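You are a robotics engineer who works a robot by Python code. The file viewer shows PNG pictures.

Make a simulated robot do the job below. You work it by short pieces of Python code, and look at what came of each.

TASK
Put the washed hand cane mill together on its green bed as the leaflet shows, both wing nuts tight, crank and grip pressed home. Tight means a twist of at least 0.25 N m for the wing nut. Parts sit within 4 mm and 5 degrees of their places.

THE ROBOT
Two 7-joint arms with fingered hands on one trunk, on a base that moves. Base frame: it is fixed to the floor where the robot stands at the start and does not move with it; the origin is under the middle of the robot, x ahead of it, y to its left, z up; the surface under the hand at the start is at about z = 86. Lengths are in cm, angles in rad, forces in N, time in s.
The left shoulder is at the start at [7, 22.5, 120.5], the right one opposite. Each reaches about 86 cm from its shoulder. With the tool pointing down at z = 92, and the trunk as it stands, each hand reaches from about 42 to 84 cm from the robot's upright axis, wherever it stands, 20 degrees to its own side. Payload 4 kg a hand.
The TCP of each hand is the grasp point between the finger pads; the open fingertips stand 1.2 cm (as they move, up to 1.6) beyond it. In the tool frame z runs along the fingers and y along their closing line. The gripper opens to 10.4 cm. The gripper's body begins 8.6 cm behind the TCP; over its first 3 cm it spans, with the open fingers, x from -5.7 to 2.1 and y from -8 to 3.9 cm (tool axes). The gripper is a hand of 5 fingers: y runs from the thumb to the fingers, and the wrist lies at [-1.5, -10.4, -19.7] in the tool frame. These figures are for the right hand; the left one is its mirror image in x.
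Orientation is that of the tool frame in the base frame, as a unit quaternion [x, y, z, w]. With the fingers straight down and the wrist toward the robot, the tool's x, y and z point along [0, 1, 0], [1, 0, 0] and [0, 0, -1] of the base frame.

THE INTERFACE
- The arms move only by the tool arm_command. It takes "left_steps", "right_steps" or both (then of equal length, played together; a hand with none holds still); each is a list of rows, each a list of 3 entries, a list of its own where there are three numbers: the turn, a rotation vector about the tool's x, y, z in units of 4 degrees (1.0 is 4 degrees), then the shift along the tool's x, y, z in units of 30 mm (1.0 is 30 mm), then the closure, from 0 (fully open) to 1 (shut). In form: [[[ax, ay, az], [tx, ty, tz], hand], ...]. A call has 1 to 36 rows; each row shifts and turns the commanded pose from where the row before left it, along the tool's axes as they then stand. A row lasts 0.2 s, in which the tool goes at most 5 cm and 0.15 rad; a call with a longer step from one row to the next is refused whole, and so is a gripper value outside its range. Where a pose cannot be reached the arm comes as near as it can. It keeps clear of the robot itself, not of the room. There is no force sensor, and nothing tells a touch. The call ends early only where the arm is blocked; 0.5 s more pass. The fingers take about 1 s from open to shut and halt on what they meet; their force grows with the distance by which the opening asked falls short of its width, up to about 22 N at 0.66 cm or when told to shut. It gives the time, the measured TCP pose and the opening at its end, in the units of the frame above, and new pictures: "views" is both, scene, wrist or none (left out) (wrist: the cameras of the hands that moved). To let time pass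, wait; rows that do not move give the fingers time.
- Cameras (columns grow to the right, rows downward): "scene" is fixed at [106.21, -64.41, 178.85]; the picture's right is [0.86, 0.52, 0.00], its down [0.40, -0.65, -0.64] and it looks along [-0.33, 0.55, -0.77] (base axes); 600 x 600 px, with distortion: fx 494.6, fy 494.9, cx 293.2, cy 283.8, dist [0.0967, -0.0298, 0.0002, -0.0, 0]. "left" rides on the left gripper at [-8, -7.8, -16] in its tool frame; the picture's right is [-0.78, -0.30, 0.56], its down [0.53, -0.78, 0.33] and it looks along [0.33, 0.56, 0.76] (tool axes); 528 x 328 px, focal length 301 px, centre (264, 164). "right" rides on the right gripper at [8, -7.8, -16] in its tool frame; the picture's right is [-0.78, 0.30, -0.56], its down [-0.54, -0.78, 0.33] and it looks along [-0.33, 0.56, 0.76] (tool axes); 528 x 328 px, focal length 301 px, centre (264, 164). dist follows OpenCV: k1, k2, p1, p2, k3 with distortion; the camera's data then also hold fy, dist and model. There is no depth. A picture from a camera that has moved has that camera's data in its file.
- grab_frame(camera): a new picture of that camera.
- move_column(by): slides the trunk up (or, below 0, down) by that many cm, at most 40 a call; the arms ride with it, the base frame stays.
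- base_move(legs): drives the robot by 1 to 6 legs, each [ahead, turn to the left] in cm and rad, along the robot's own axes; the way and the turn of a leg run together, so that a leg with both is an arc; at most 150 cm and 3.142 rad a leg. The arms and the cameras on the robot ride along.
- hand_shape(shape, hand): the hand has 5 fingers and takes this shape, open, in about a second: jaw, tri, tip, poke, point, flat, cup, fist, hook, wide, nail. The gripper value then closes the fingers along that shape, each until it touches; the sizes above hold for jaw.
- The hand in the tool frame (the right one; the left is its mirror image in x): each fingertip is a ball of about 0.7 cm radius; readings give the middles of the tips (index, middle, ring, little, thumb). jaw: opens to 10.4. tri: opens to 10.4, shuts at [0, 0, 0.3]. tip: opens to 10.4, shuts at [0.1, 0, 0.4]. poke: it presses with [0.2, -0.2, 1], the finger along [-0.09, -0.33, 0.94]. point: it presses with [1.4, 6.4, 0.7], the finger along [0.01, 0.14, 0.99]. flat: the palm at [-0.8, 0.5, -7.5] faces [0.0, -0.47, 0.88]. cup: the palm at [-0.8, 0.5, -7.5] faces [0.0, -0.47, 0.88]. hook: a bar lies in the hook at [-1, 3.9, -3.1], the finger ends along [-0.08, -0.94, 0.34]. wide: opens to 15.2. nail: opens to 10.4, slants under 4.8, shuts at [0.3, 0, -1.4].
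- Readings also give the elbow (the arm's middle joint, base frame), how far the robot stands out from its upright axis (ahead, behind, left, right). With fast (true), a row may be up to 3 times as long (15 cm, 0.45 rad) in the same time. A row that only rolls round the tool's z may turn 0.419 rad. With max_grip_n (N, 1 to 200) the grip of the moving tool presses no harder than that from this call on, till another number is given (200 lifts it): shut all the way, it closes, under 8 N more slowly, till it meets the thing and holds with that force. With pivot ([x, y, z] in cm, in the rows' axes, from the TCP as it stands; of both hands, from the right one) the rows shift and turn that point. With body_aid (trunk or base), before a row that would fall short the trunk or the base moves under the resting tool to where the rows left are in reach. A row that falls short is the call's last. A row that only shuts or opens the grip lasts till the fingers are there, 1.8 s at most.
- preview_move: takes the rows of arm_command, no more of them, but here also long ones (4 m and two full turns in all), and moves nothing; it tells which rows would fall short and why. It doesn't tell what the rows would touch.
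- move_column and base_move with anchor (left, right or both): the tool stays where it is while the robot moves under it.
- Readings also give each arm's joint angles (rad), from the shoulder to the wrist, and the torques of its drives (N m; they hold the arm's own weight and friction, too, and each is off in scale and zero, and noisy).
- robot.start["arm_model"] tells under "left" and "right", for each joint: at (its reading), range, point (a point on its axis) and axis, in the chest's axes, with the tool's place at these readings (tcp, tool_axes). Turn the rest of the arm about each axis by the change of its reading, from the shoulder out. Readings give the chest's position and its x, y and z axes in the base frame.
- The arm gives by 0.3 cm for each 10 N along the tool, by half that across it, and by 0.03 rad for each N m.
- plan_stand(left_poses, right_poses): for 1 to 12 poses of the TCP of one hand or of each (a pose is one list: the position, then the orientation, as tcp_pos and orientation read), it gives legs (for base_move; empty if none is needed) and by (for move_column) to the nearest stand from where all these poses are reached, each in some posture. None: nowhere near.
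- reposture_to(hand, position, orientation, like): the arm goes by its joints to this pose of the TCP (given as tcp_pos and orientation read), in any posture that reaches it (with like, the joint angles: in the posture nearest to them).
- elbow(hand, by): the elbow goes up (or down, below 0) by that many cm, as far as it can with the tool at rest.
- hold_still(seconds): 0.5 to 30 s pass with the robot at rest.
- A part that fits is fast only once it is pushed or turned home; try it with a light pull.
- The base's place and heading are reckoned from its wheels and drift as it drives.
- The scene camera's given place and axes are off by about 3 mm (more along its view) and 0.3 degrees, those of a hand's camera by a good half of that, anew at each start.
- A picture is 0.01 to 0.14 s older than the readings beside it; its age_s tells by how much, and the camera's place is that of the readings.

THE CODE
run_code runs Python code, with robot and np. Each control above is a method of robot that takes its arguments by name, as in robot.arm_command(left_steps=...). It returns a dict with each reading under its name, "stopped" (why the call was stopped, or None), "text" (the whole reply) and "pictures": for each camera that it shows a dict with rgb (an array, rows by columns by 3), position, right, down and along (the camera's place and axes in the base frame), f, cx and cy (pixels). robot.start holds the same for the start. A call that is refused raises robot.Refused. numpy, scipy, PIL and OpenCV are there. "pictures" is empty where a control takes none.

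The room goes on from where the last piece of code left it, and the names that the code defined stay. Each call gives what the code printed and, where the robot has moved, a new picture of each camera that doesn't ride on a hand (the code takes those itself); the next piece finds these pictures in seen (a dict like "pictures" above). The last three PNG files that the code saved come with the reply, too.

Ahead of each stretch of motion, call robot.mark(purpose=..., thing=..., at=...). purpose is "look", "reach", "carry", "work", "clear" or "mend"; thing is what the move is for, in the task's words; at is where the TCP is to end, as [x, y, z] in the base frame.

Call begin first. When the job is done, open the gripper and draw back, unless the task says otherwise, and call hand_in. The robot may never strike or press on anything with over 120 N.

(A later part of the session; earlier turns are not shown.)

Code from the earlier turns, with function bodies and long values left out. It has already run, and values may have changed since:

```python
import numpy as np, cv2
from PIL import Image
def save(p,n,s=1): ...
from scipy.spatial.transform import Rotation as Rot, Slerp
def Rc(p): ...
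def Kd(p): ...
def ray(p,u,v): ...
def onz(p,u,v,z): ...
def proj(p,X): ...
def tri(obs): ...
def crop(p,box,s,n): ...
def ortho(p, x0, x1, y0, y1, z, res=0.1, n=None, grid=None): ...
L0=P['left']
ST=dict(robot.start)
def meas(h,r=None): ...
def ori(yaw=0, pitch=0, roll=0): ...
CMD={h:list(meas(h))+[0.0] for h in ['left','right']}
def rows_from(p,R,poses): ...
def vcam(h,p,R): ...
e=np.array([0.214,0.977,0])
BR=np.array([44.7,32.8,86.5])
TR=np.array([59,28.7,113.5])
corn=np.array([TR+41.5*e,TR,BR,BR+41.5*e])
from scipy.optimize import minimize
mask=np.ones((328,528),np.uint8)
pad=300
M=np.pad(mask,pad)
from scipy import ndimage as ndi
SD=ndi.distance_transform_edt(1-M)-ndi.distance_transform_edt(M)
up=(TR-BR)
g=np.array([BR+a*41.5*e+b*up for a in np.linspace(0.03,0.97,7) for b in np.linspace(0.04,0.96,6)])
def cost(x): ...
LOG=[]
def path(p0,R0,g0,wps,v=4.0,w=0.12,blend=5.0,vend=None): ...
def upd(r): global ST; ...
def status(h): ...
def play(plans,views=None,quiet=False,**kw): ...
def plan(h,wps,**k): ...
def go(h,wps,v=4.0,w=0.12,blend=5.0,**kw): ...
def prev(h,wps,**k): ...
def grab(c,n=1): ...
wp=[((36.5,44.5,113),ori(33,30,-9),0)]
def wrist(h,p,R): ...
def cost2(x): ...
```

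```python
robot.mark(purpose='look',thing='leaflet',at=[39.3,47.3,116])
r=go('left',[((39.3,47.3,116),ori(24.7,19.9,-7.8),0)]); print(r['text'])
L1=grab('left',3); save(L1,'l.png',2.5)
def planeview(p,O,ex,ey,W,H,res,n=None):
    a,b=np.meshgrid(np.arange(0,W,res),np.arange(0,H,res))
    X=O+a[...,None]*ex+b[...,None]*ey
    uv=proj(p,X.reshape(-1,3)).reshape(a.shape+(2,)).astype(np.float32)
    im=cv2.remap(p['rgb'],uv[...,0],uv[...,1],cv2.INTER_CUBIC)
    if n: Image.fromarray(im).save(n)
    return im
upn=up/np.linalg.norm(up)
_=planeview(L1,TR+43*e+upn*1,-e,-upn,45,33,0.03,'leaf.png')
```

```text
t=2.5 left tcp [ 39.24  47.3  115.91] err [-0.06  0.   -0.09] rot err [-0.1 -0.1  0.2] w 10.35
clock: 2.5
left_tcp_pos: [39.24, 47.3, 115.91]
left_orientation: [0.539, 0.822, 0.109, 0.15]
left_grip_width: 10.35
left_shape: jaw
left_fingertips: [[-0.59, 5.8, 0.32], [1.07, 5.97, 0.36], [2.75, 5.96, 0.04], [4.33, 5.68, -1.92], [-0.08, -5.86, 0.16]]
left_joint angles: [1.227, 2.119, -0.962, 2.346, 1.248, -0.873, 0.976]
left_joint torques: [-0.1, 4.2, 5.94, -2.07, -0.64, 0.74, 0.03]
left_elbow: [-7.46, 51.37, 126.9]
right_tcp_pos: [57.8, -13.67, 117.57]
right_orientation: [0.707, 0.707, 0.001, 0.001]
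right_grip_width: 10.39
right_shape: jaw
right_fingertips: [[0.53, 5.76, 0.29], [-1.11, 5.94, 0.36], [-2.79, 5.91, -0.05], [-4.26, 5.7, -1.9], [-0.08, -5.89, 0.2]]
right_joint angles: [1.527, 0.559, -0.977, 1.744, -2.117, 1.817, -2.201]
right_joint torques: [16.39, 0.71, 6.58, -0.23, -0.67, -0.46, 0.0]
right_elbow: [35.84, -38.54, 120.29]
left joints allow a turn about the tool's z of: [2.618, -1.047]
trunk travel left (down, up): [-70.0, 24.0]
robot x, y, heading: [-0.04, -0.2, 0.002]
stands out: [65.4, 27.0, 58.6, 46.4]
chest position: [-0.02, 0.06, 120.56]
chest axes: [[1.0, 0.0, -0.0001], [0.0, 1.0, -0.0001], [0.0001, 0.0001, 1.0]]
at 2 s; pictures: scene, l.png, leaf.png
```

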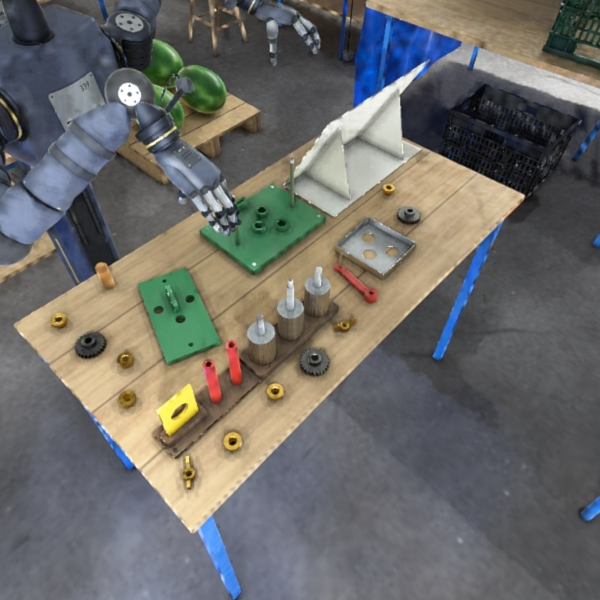

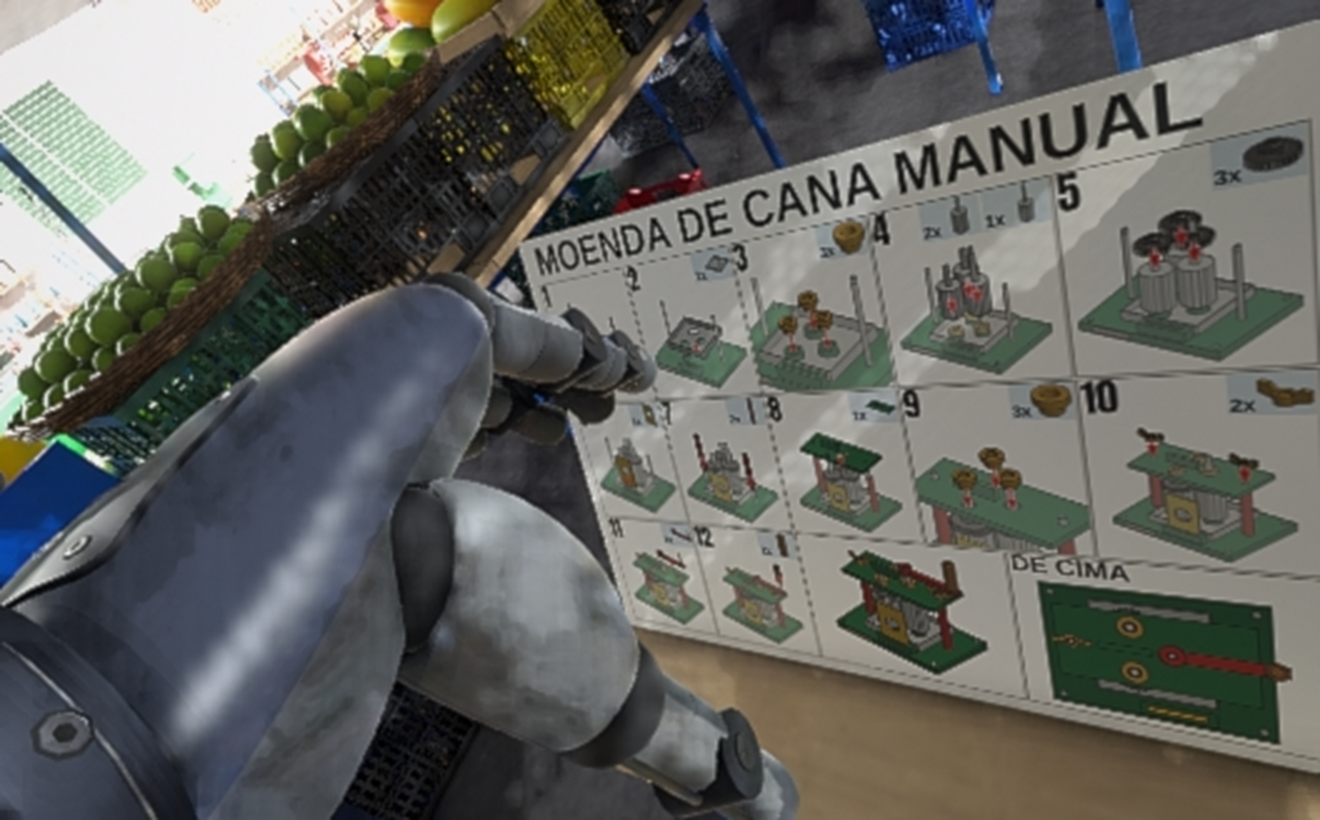

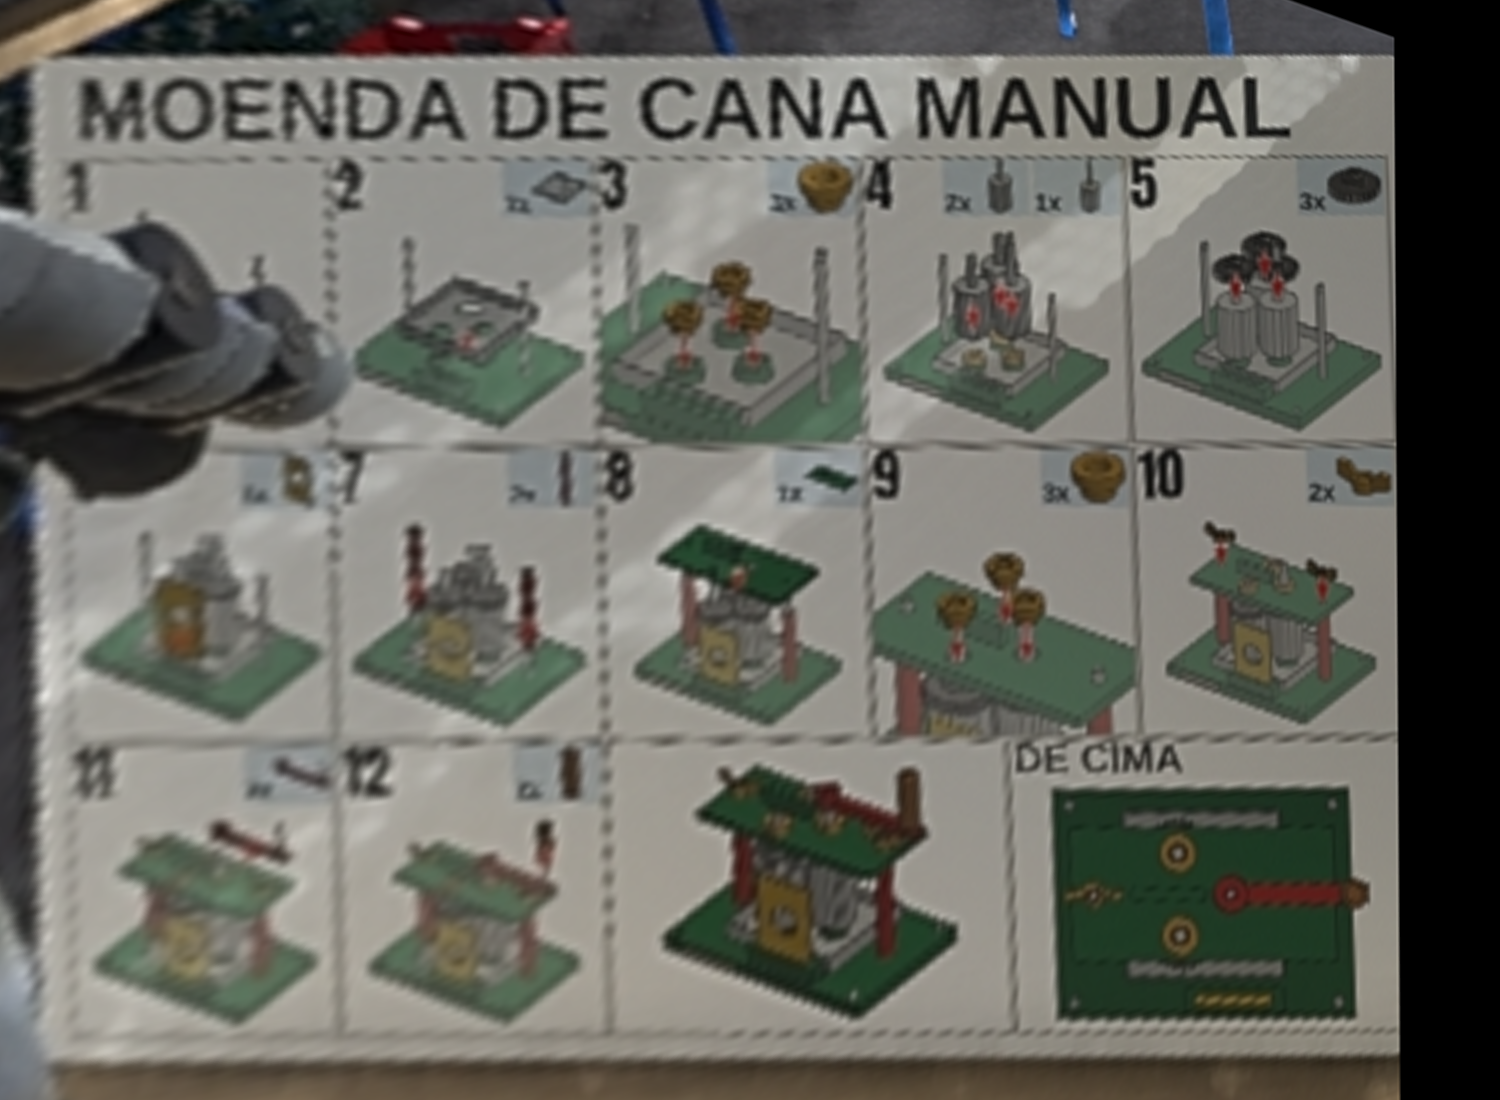

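```python
L1=grab('left',8)
def enh(im,lo=None,hi=None,sh=1.0,sig=6):
    f=im.astype(np.float32); f=f+sh*(f-cv2.GaussianBlur(f,(0,0),sig))
    lo=np.percentile(f,0.5) if lo is None else lo; hi=np.percentile(f,99.5) if hi is None else hi
    return (np.clip((f-lo)/(hi-lo),0,1)**0.8*255).astype(np.uint8)
O=TR+43*e+upn*1
Image.fromarray(enh(planeview(L1,O-e*17.5-upn*4,-e,-upn,24.5,10,0.0165))).save('a.png')
Image.fromarray(enh(planeview(L1,O-e*17.5-upn*13,-e,-upn,24.5,19,0.0175))).save('b.png')
Image.fromarray(enh(planeview(L1,O-e*1.5-upn*13,-e,-upn,17,19,0.0175))).save('c.png')
```

```text
at 2 s; pictures: a.png, b.png, c.png
```

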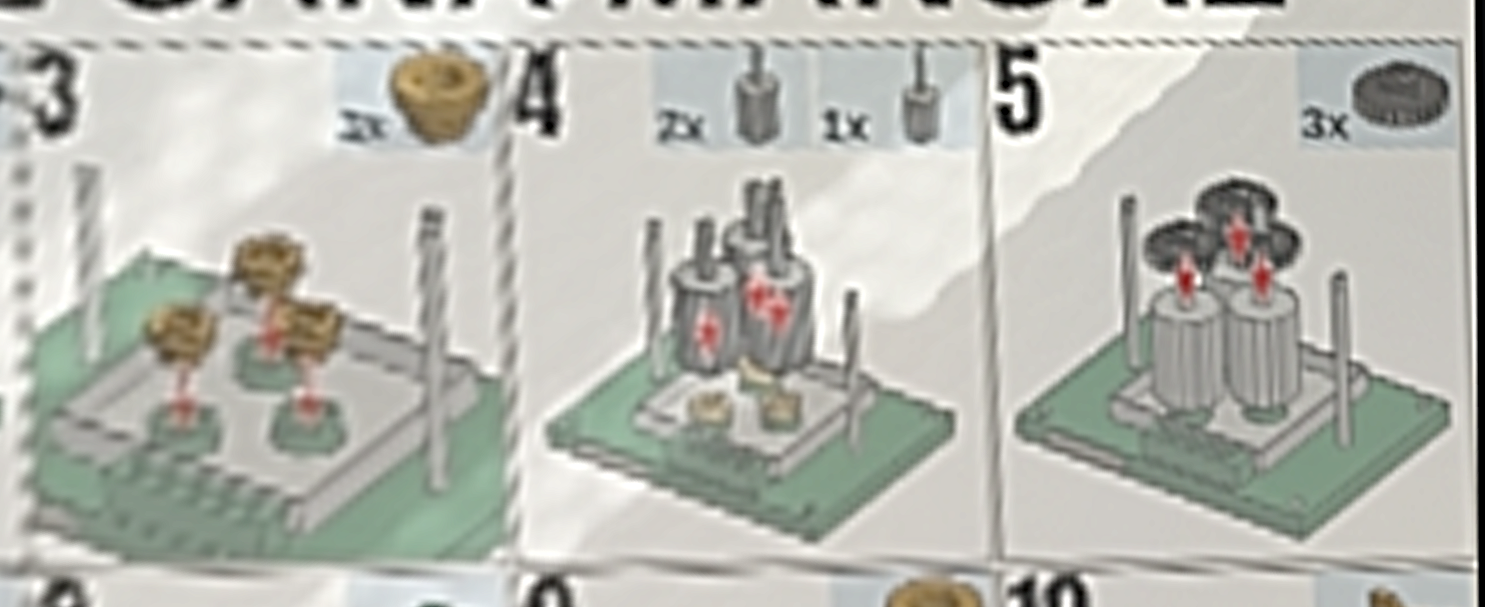

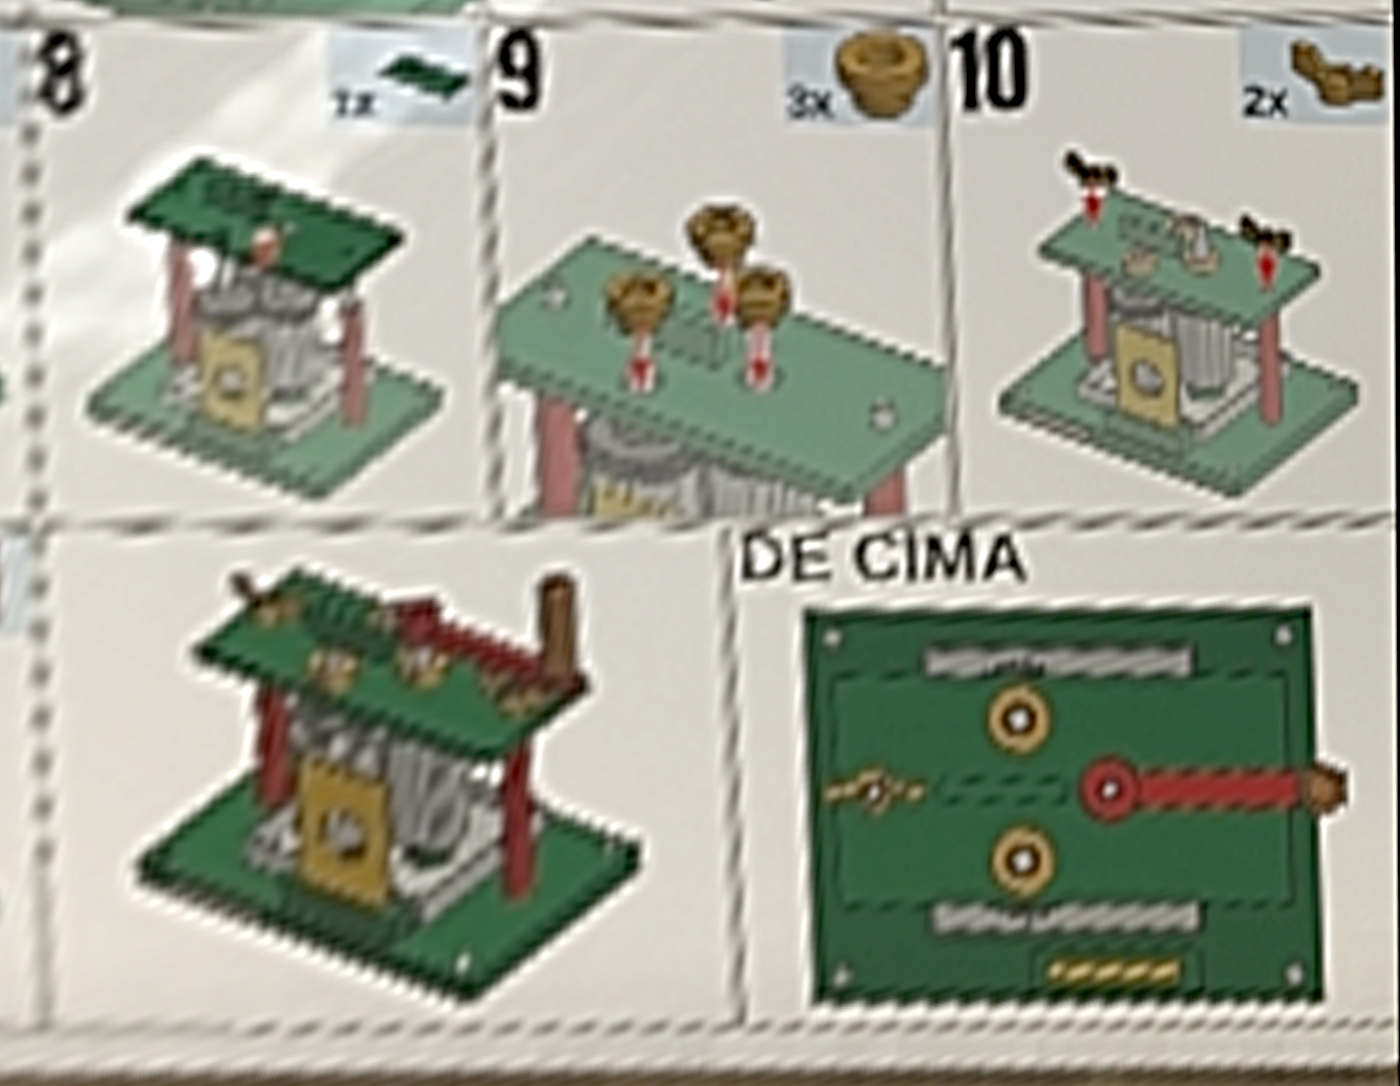

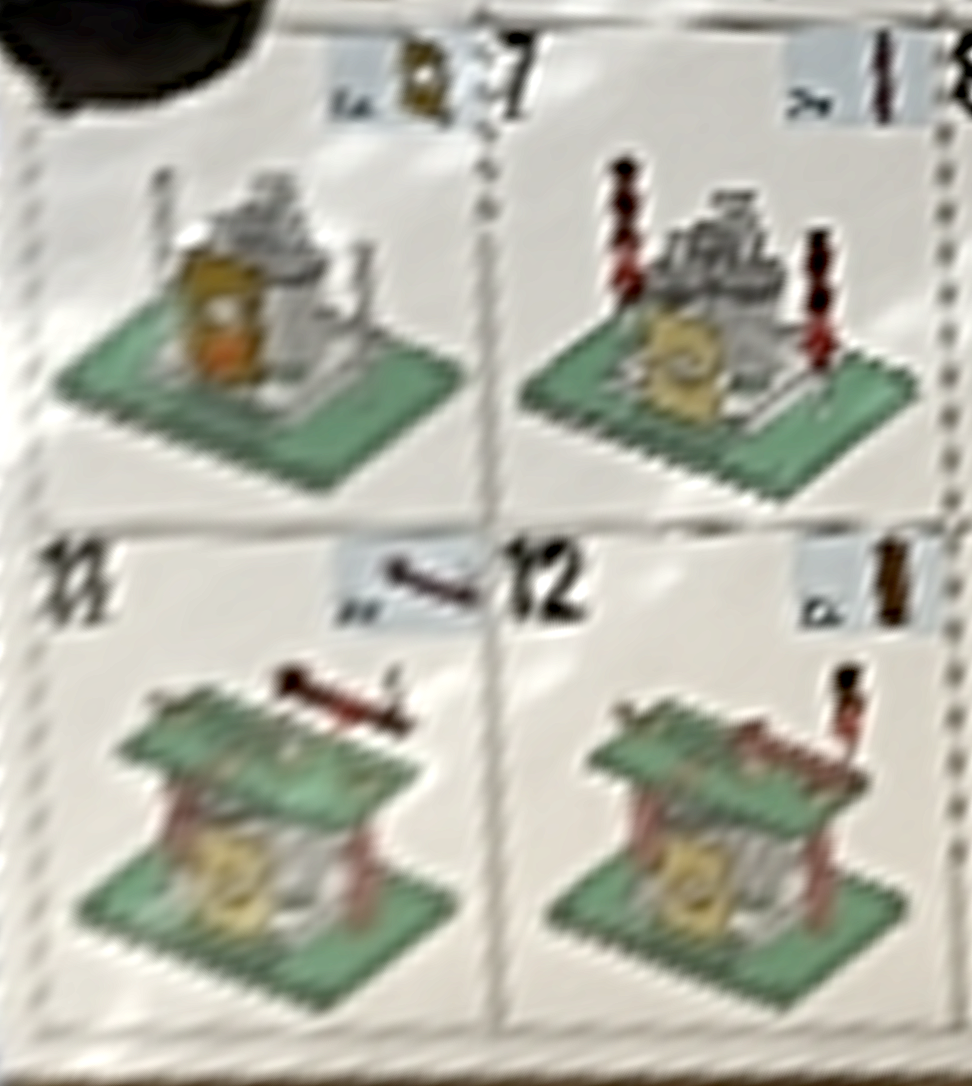

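```python
S0=grab('scene',8); R0b=grab('right',6)
def gcrop(p,box,s,n=None,step=10,pts=None,lines=None):
    x0,y0,x1,y1=[int(b) for b in box]
    Mx=np.array([[s,0,-x0*s],[0,s,-y0*s]],float)
    im=cv2.warpAffine(p['rgb'],Mx,(int((x1-x0)*s),int((y1-y0)*s)),flags=cv2.INTER_CUBIC)
    if step:
        for u in range(-(-x0//step)*step,x1,step):
            cv2.line(im,(int((u-x0)*s),0),(int((u-x0)*s),8),(255,255,0),1); cv2.putText(im,str(u),(int((u-x0)*s)+2,18),0,0.4,(255,255,0),1)
        for v in range(-(-y0//step)*step,y1,step):
            cv2.line(im,(0,int((v-y0)*s)),(8,int((v-y0)*s)),(255,255,0),1); cv2.putText(im,str(v),(10,int((v-y0)*s)+4),0,0.4,(255,255,0),1)
    for L in (lines or []):
        uv=(proj(p,L)-[x0,y0])*s
        cv2.polylines(im,[np.round(uv*16).astype(np.int32)],False,(255,0,255),1,cv2.LINE_AA,4)
    if pts is not None:
        for uv in (proj(p,pts)-[x0,y0])*s: cv2.circle(im,tuple(np.round(uv*16).astype(int)),40,(0,255,255),-1,cv2.LINE_AA,4)
    if n: Image.fromarray(im).save(n)
    return im
gcrop(L0,(280,40,430,200),7,'a.png')
gcrop(S0,(325,205,430,310),10,'b.png')
gcrop(L0,(350,160,528,328),6,'c.png');
```

```text
at 2 s; pictures: a.png, b.png, c.png
```

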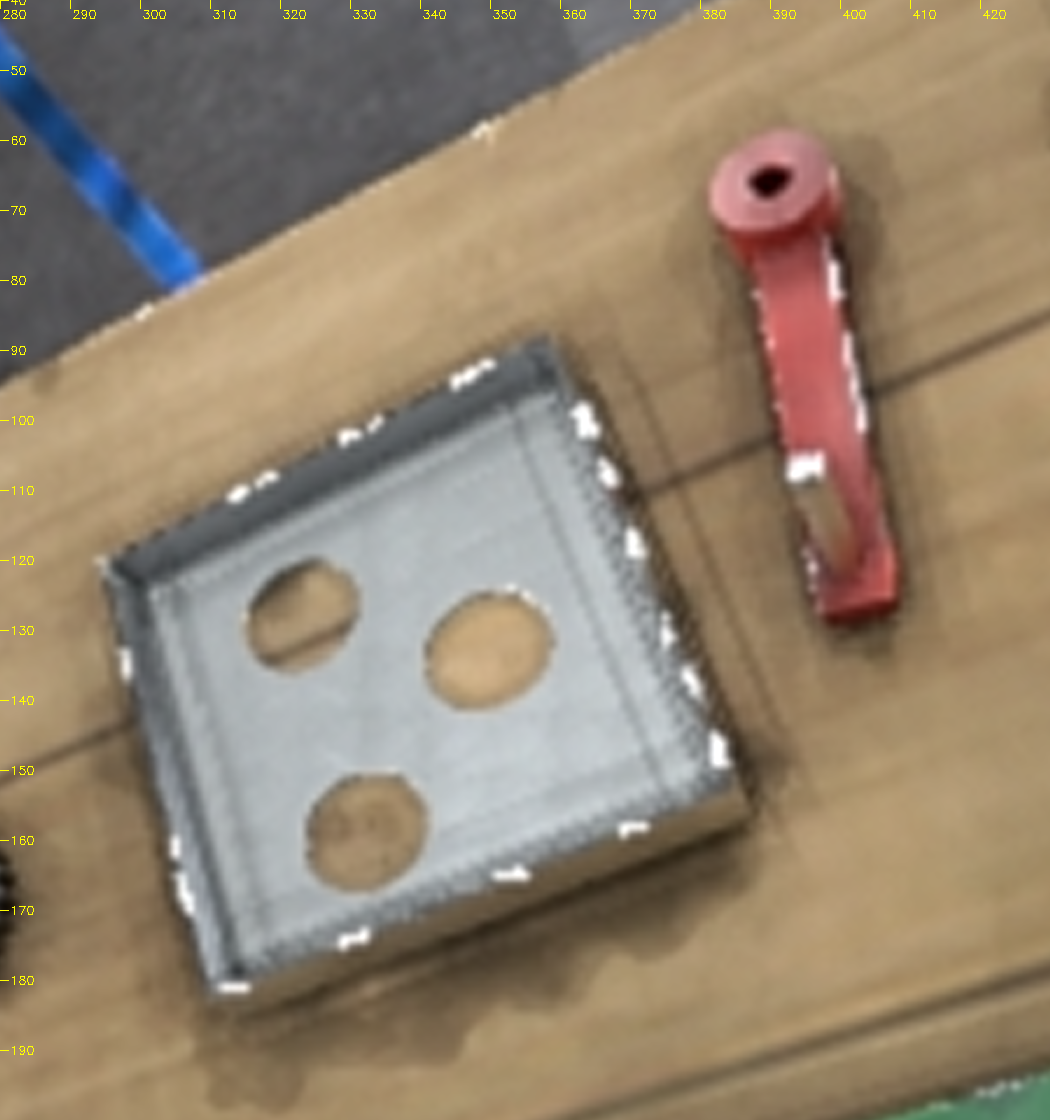

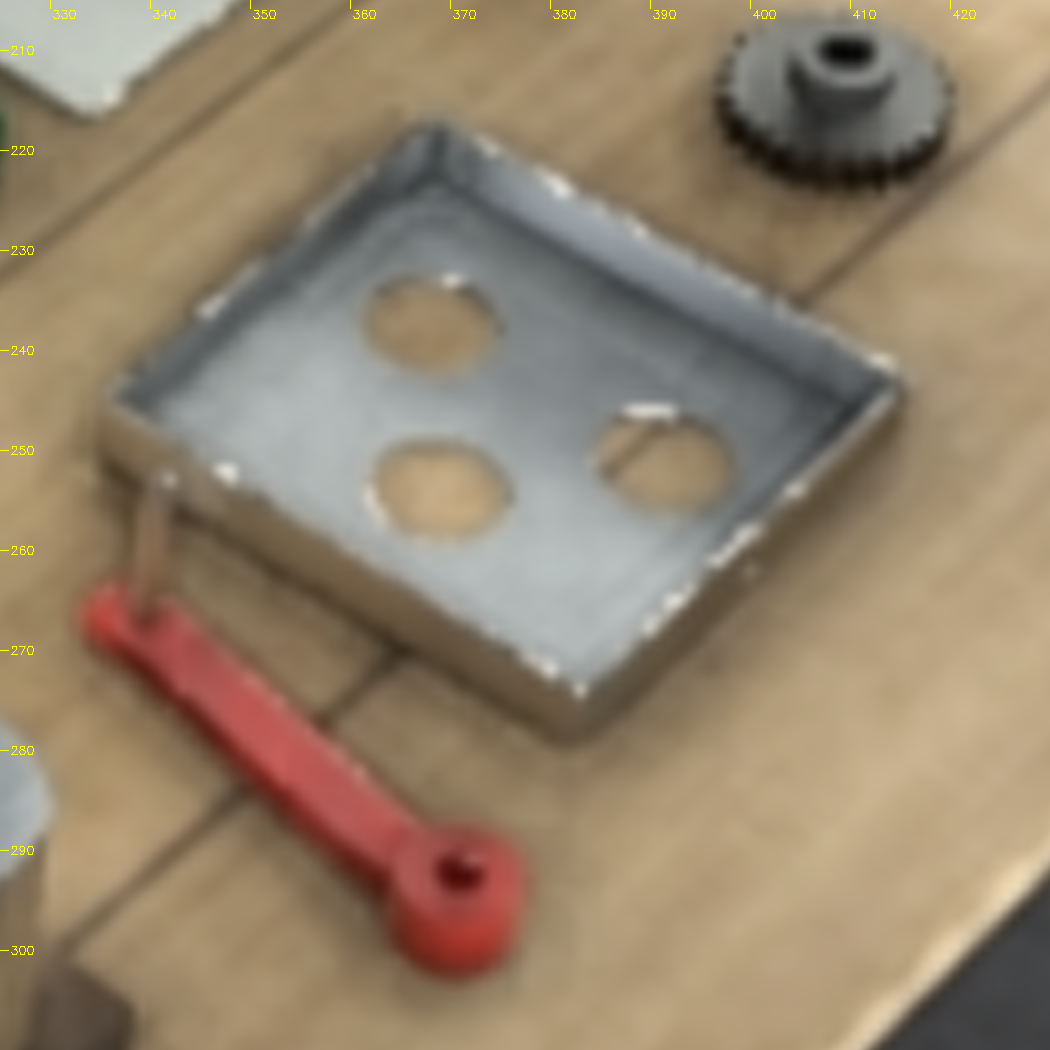

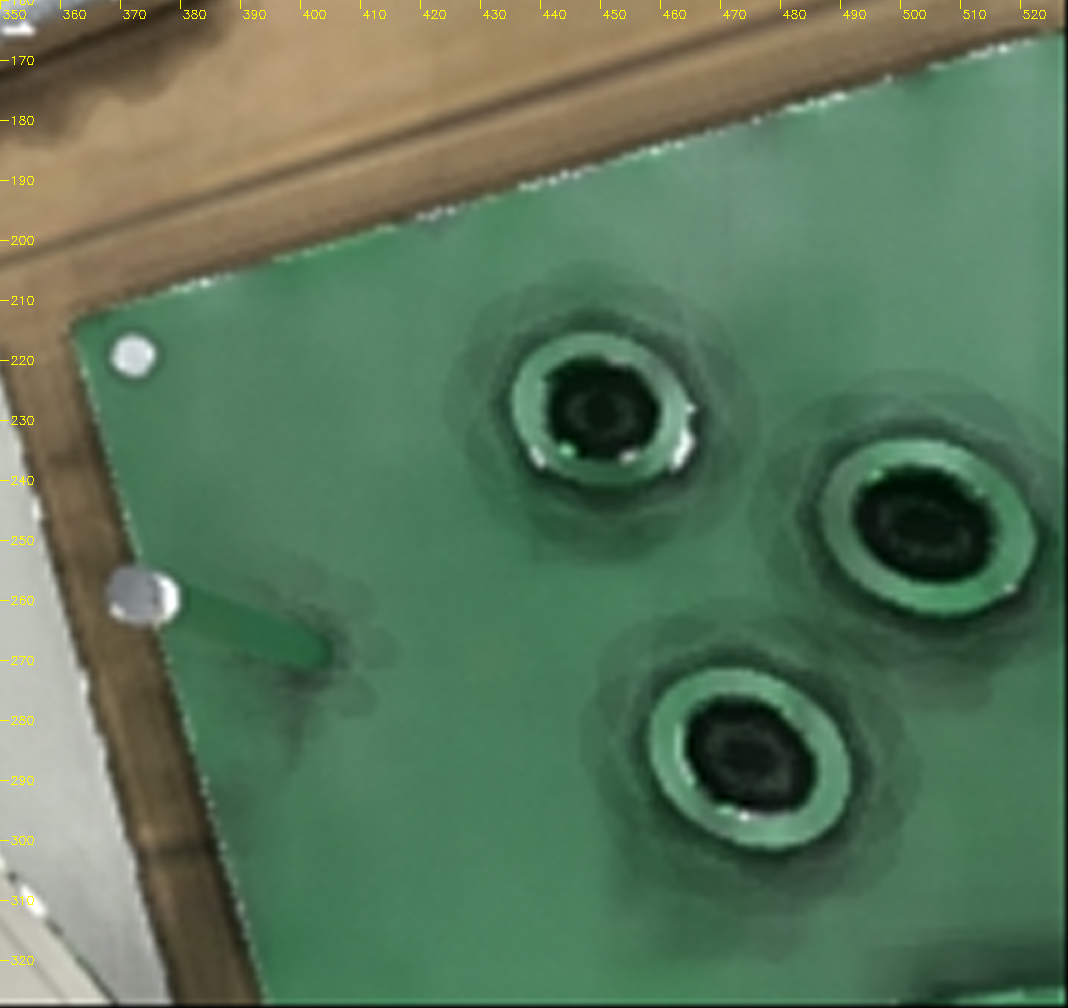

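```python
gcrop(S0,(195,150,335,280),9,'a.png')
gcrop(R0b,(0,20,310,270),4.5,'b.png')
gcrop(S0,(230,255,365,385),9,'c.png');
```

```text
at 2 s; pictures: a.png, b.png, c.png
```

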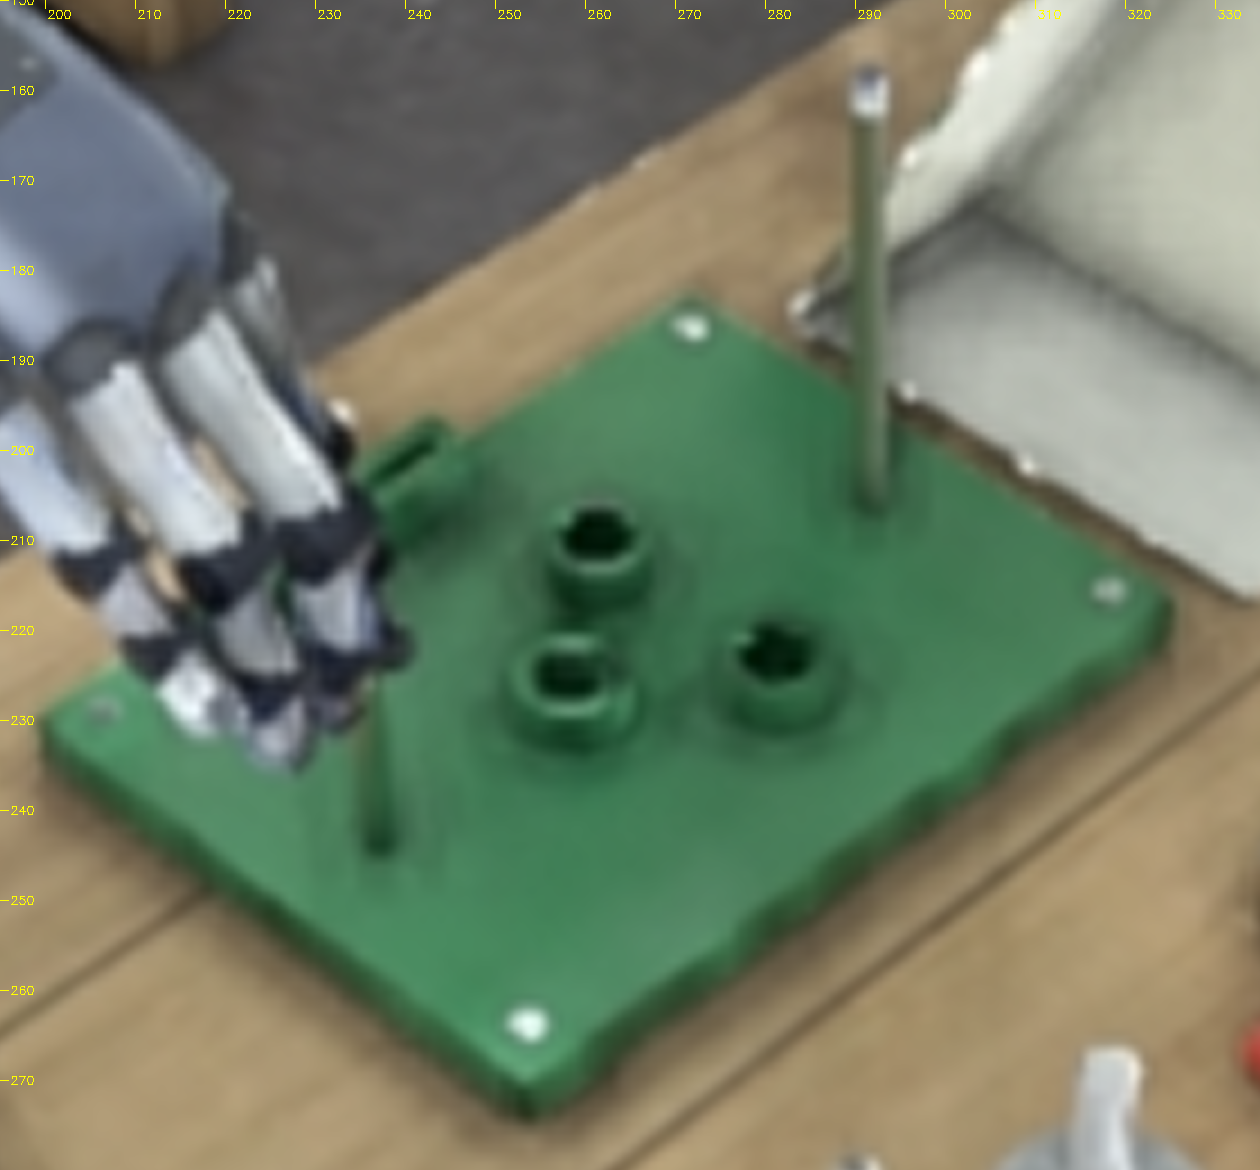

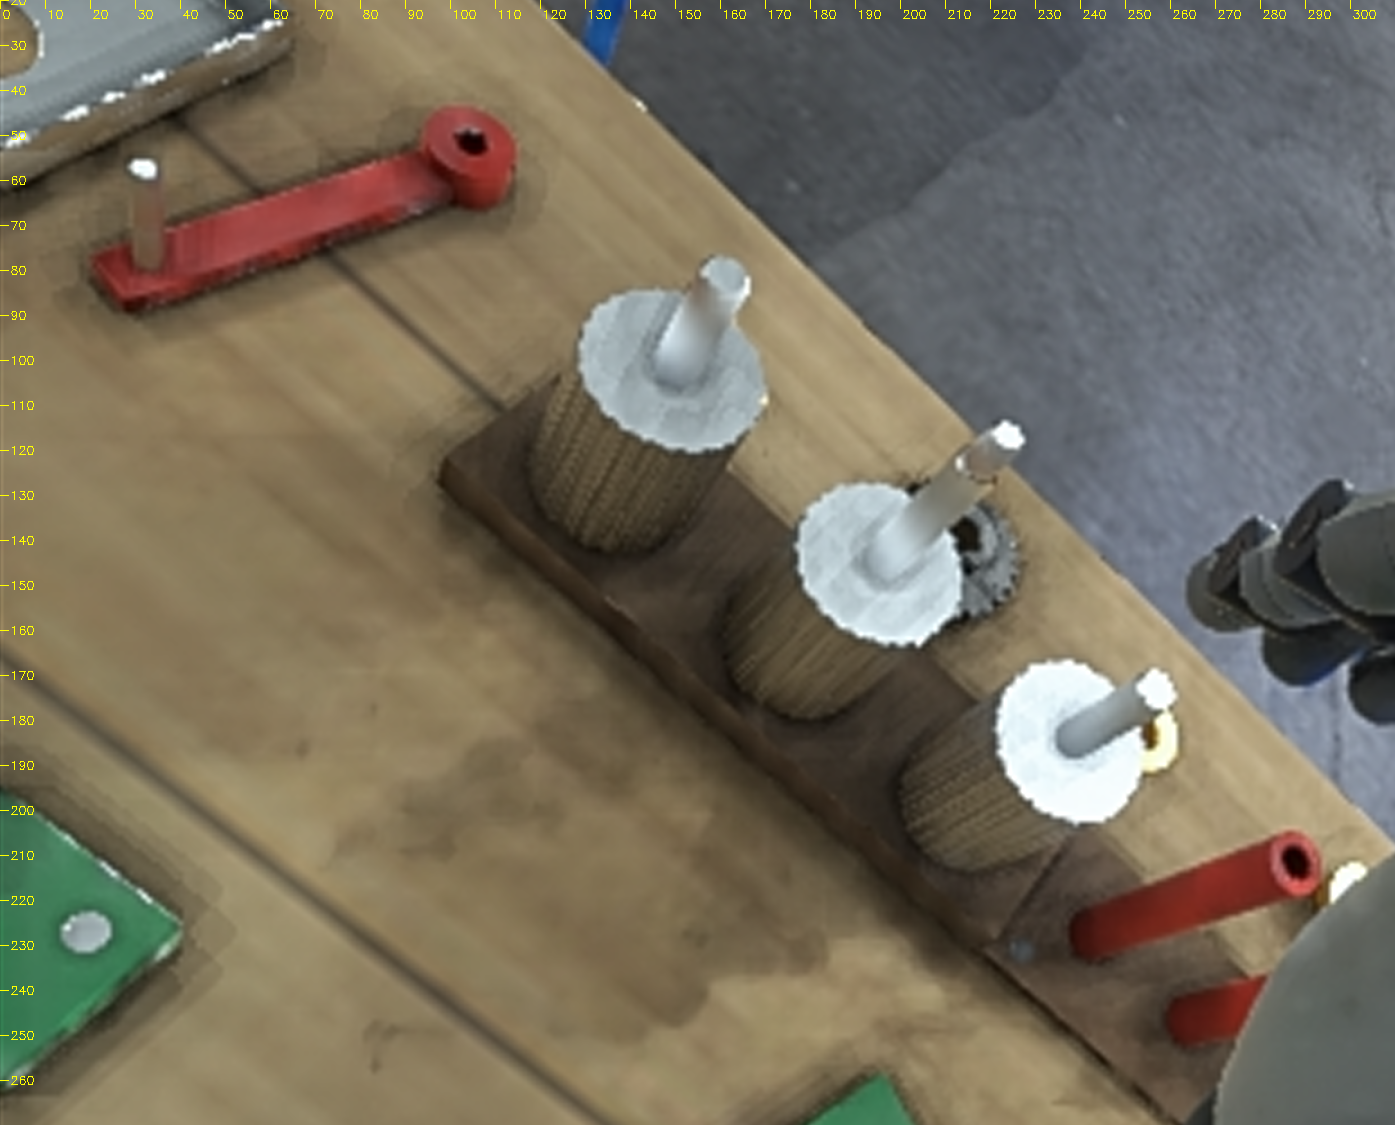

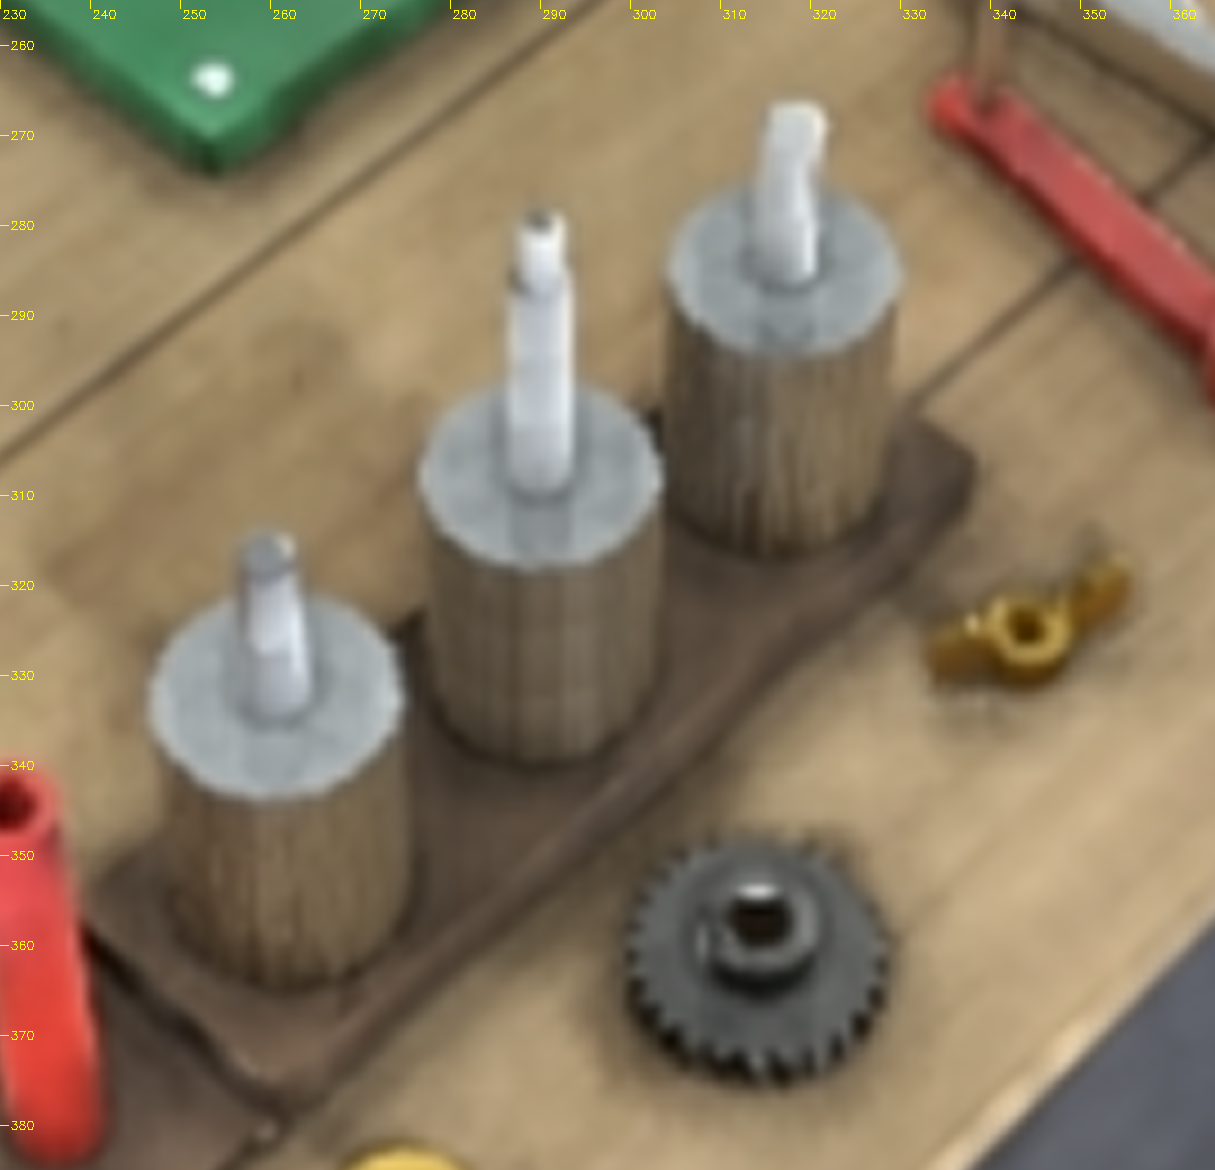

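```python
from scipy.optimize import least_squares
S0['cam']='scene';L0['cam']='left';R0b['cam']='right';L1['cam']='left'
PICS={'S0':S0,'L0':L0,'R0':R0b,'L1':L1}
OBS={}
def ob(name,pic,x,y,box=(0,0),s=1,sig=0.5): OBS.setdefault(name,{})[pic]=(box[0]+x/s,box[1]+y/s,sig)
b=(280,40);s=7
for n,x,y in [('trH_far',302,616),('trH_near',367,832),('trH_drv',489,650),('trC_fl',100,562),('trC_fr',549,337),('trC_nr',742,785),('trC_nl',213,993),('crank_hub',772,180),('crank_pin',806,465)]: ob(n,'L0',x,y,b,s,0.8 if 'trC' in n else 0.4)
b=(325,205);s=10
for n,x,y in [('trH_far',665,461),('trH_near',432,323),('trH_drv',440,488),('trC_fl',908,378),('trC_fr',580,703),('trC_nr',100,402),('trC_nl',438,118),('crank_hub',459,872),('crank_pin',160,482)]: ob(n,'S0',x,y,b,s,0.8 if 'trC' in n else 0.4)
b=(350,160);s=6
for n,x,y in [('bossF',603,408),('bossD',927,526),('bossN',750,758),('scrFL',133,355),('rodL',138,595),('rodLb',305,660)]: ob(n,'L0',x,y,b,s,0.4 if n!='rodLb' else 1.5)
b=(195,150);s=9
for n,x,y in [('bossF',776,654),('bossD',571,675),('bossN',597,534),('scrFL',1108,590),('rodL',868,78),('rodLb',872,503),('scrFR',528,1024),('scrNL',691,327),('scrNR',103,711),('rodRb',378,845)]: ob(n,'S0',x,y,b,s,0.4 if 'b'!=n[-1] else 1)
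b=(0,20);s=4.5
for n,x,y in [('scrFR',86,932),('crank_hub',470,141),('crank_pin',143,167),('rolA',673,370),('rolAt',725,279),('rolD',879,564),('rolDt',1008,436),('rolB',1070,741),('rolBt',1156,690),('sp1t',1296,862)]: ob(n,'R0',x,y,b,s,0.5)
b=(230,255);s=9
for n,x,y in [('rolA',785,268),('rolAt',797,122),('rolD',540,474),('rolDt',541,222),('rolB',276,695),('rolBt',266,555),('sp1t',12,802)]: ob(n,'S0',x,y,b,s,0.5)
ob('rolA','L0',967,39,(0,0),2,1.0)
CAL={c:np.zeros(6) for c in ['scene','left','right']}
PCAL={}
def corr(p,extra=None,cal=None):
    x=(cal or CAL)[p['cam']].copy()
    if extra is not None: x=x+extra
    M=Rc(p); U,_,Vt=np.linalg.svd(M); M=U@Vt
    pos=np.array(p['position'])+M.T@x[:3]; M=Rot.from_rotvec(np.radians(x[3:])).as_matrix()@M
    q=dict(p); q.update(position=pos,right=M[0],down=M[1],along=M[2]); return q
def C(n): return corr(PICS[n],PCAL.get(n))
PT={}
def fproj(p,X):
    c=(np.atleast_2d(X)-p['position'])@Rc(p).T; x=c[:,0]/c[:,2]; y=c[:,1]/c[:,2]
    if 'dist' in p:
        d=p['dist']; r2=x*x+y*y;k=1+d[0]*r2+d[1]*r2*r2; x,y=x*k+2*d[2]*x*y,y*k+d[2]*(r2+2*y*y)
    return np.c_[p['f']*x+p['cx'],p.get('fy',p['f'])*y+p['cy']]
TOOLOBS=[]  # (pic, world point known from readings, u,v,sig)
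def BA(verbose=True):
    names=[n for n in OBS if len(OBS[n])>=2]
    used=sorted({k for n in names for k in OBS[n]}|{t[0] for t in TOOLOBS}); hp=[k for k in used if PICS[k]['cam']!='scene']
    X0=np.array([tri([(C(k),o[0],o[1]) for k,o in OBS[n].items()])[0] for n in names])
    cams=['scene','left','right']
    sg={'scene':np.array([.3,.3,.5,.3,.3,.3]),'left':np.array([.17,.17,.25,.18,.18,.18]),'right':np.array([.17,.17,.25,.18,.18,.18])}
    sp=np.array([.05,.05,.05,.07,.07,.07])
    by={k:[(i,OBS[n][k]) for i,n in enumerate(names) if k in OBS[n]] for k in used}
    def res(x,rep=False):
        cal={c:x[6*i:6*i+6] for i,c in enumerate(cams)}; pe={k:x[18+6*i:24+6*i] for i,k in enumerate(hp)}; X=x[18+6*len(hp):].reshape(-1,3)
        out=[cal[c]/sg[c] for c in cams]+[pe[k]/sp for k in hp]
        for k in used:
            q=corr(PICS[k],pe.get(k),cal)
            if by[k]:
                o=np.array([b[1] for b in by[k]]); d=fproj(q,X[[b[0] for b in by[k]]])-o[:,:2]; out.append((d/o[:,2:3]).ravel())
                if rep:
                    for b_,dd in zip(by[k],d):
                        if np.linalg.norm(dd)>2.2*b_[1][2]: print('  big',k,names[b_[0]],dd.round(1))
            for t in TOOLOBS:
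                if t[0]==k: out.append(((fproj(q,t[1])[0]-t[2:4])/t[4]))
        return np.concatenate(out)
    x0=np.concatenate([CAL[c] for c in cams]+[PCAL.get(k,np.zeros(6)) for k in hp]+[X0.ravel()])
    r=least_squares(res,x0,loss='soft_l1',f_scale=2); x=r.x; res(x,True)
    for i,c in enumerate(cams): CAL[c]=x[6*i:6*i+6]
    for i,k in enumerate(hp): PCAL[k]=x[18+6*i:24+6*i]
    for n,X in zip(names,x[18+6*len(hp):].reshape(-1,3)): PT[n]=X
    print('cost',round(r.cost,1),'n',len(r.fun)-len(x),{c:CAL[c].round(2).tolist() for c in cams})
    if verbose:
        for n in names: print(n,PT[n].round(2))
BA()
for n in ['scrNL','scrNR','rodRb']: print(n,onz(C('S0'),*OBS[n]['S0'][:2],PT['scrFL'][2] if n[0]=='s' else PT['rodLb'][2]).round(2))
```

```text
cost 4.8 n 29 {'scene': [0.02, 0.14, 0.19, 0.21, -0.12, 0.03], 'left': [0.05, 0.09, 0.0, 0.15, -0.05, 0.03], 'right': [0.08, -0.09, -0.09, -0.03, -0.08, -0.13]}
trH_far [82.36 24.69 85.76]
trH_near [75.05 26.06 85.82]
trH_drv [77.83 20.74 85.83]
trC_fl [86.95 28.88 87.6 ]
trC_fr [84.35 14.79 87.28]
trC_nr [69.6  17.32 87.62]
trC_nl [72.39 31.5  87.57]
crank_hub [84.15  8.11 87.62]
crank_pin [73.75 12.23 91.59]
bossF [54.3  16.   89.13]
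bossD [49.66 12.24 89.06]
bossN [47.03 17.61 89.16]
scrFL [60.63 24.76 87.82]
rodL [ 52.34  24.45 103.09]
rodLb [52.29 24.81 87.39]
scrFR [55.53  1.05 87.89]
rolA [75.24 -2.64 95.85]
rolAt [ 75.28  -2.65 101.09]
rolD [ 73.44 -10.97  95.81]
rolDt [ 73.47 -10.97 104.87]
rolB [ 71.65 -19.32  95.88]
rolBt [ 71.71 -19.31 101.2 ]
sp1t [ 70.07 -26.61  99.88]
scrNL [43.32 28.5  87.82]
scrNR [38.08  4.93 87.82]
rodRb [47.77  4.95 87.39]
at 2 s; pictures: none, as the robot has not moved
```

```python
gcrop(S0,(40,250,230,415),7,'a.png')
gcrop(S0,(140,330,300,500),7,'b.png')
gcrop(S0,(370,170,430,230),12,'c.png');
```

```text
at 2 s; pictures: a.png, b.png, c.png
```

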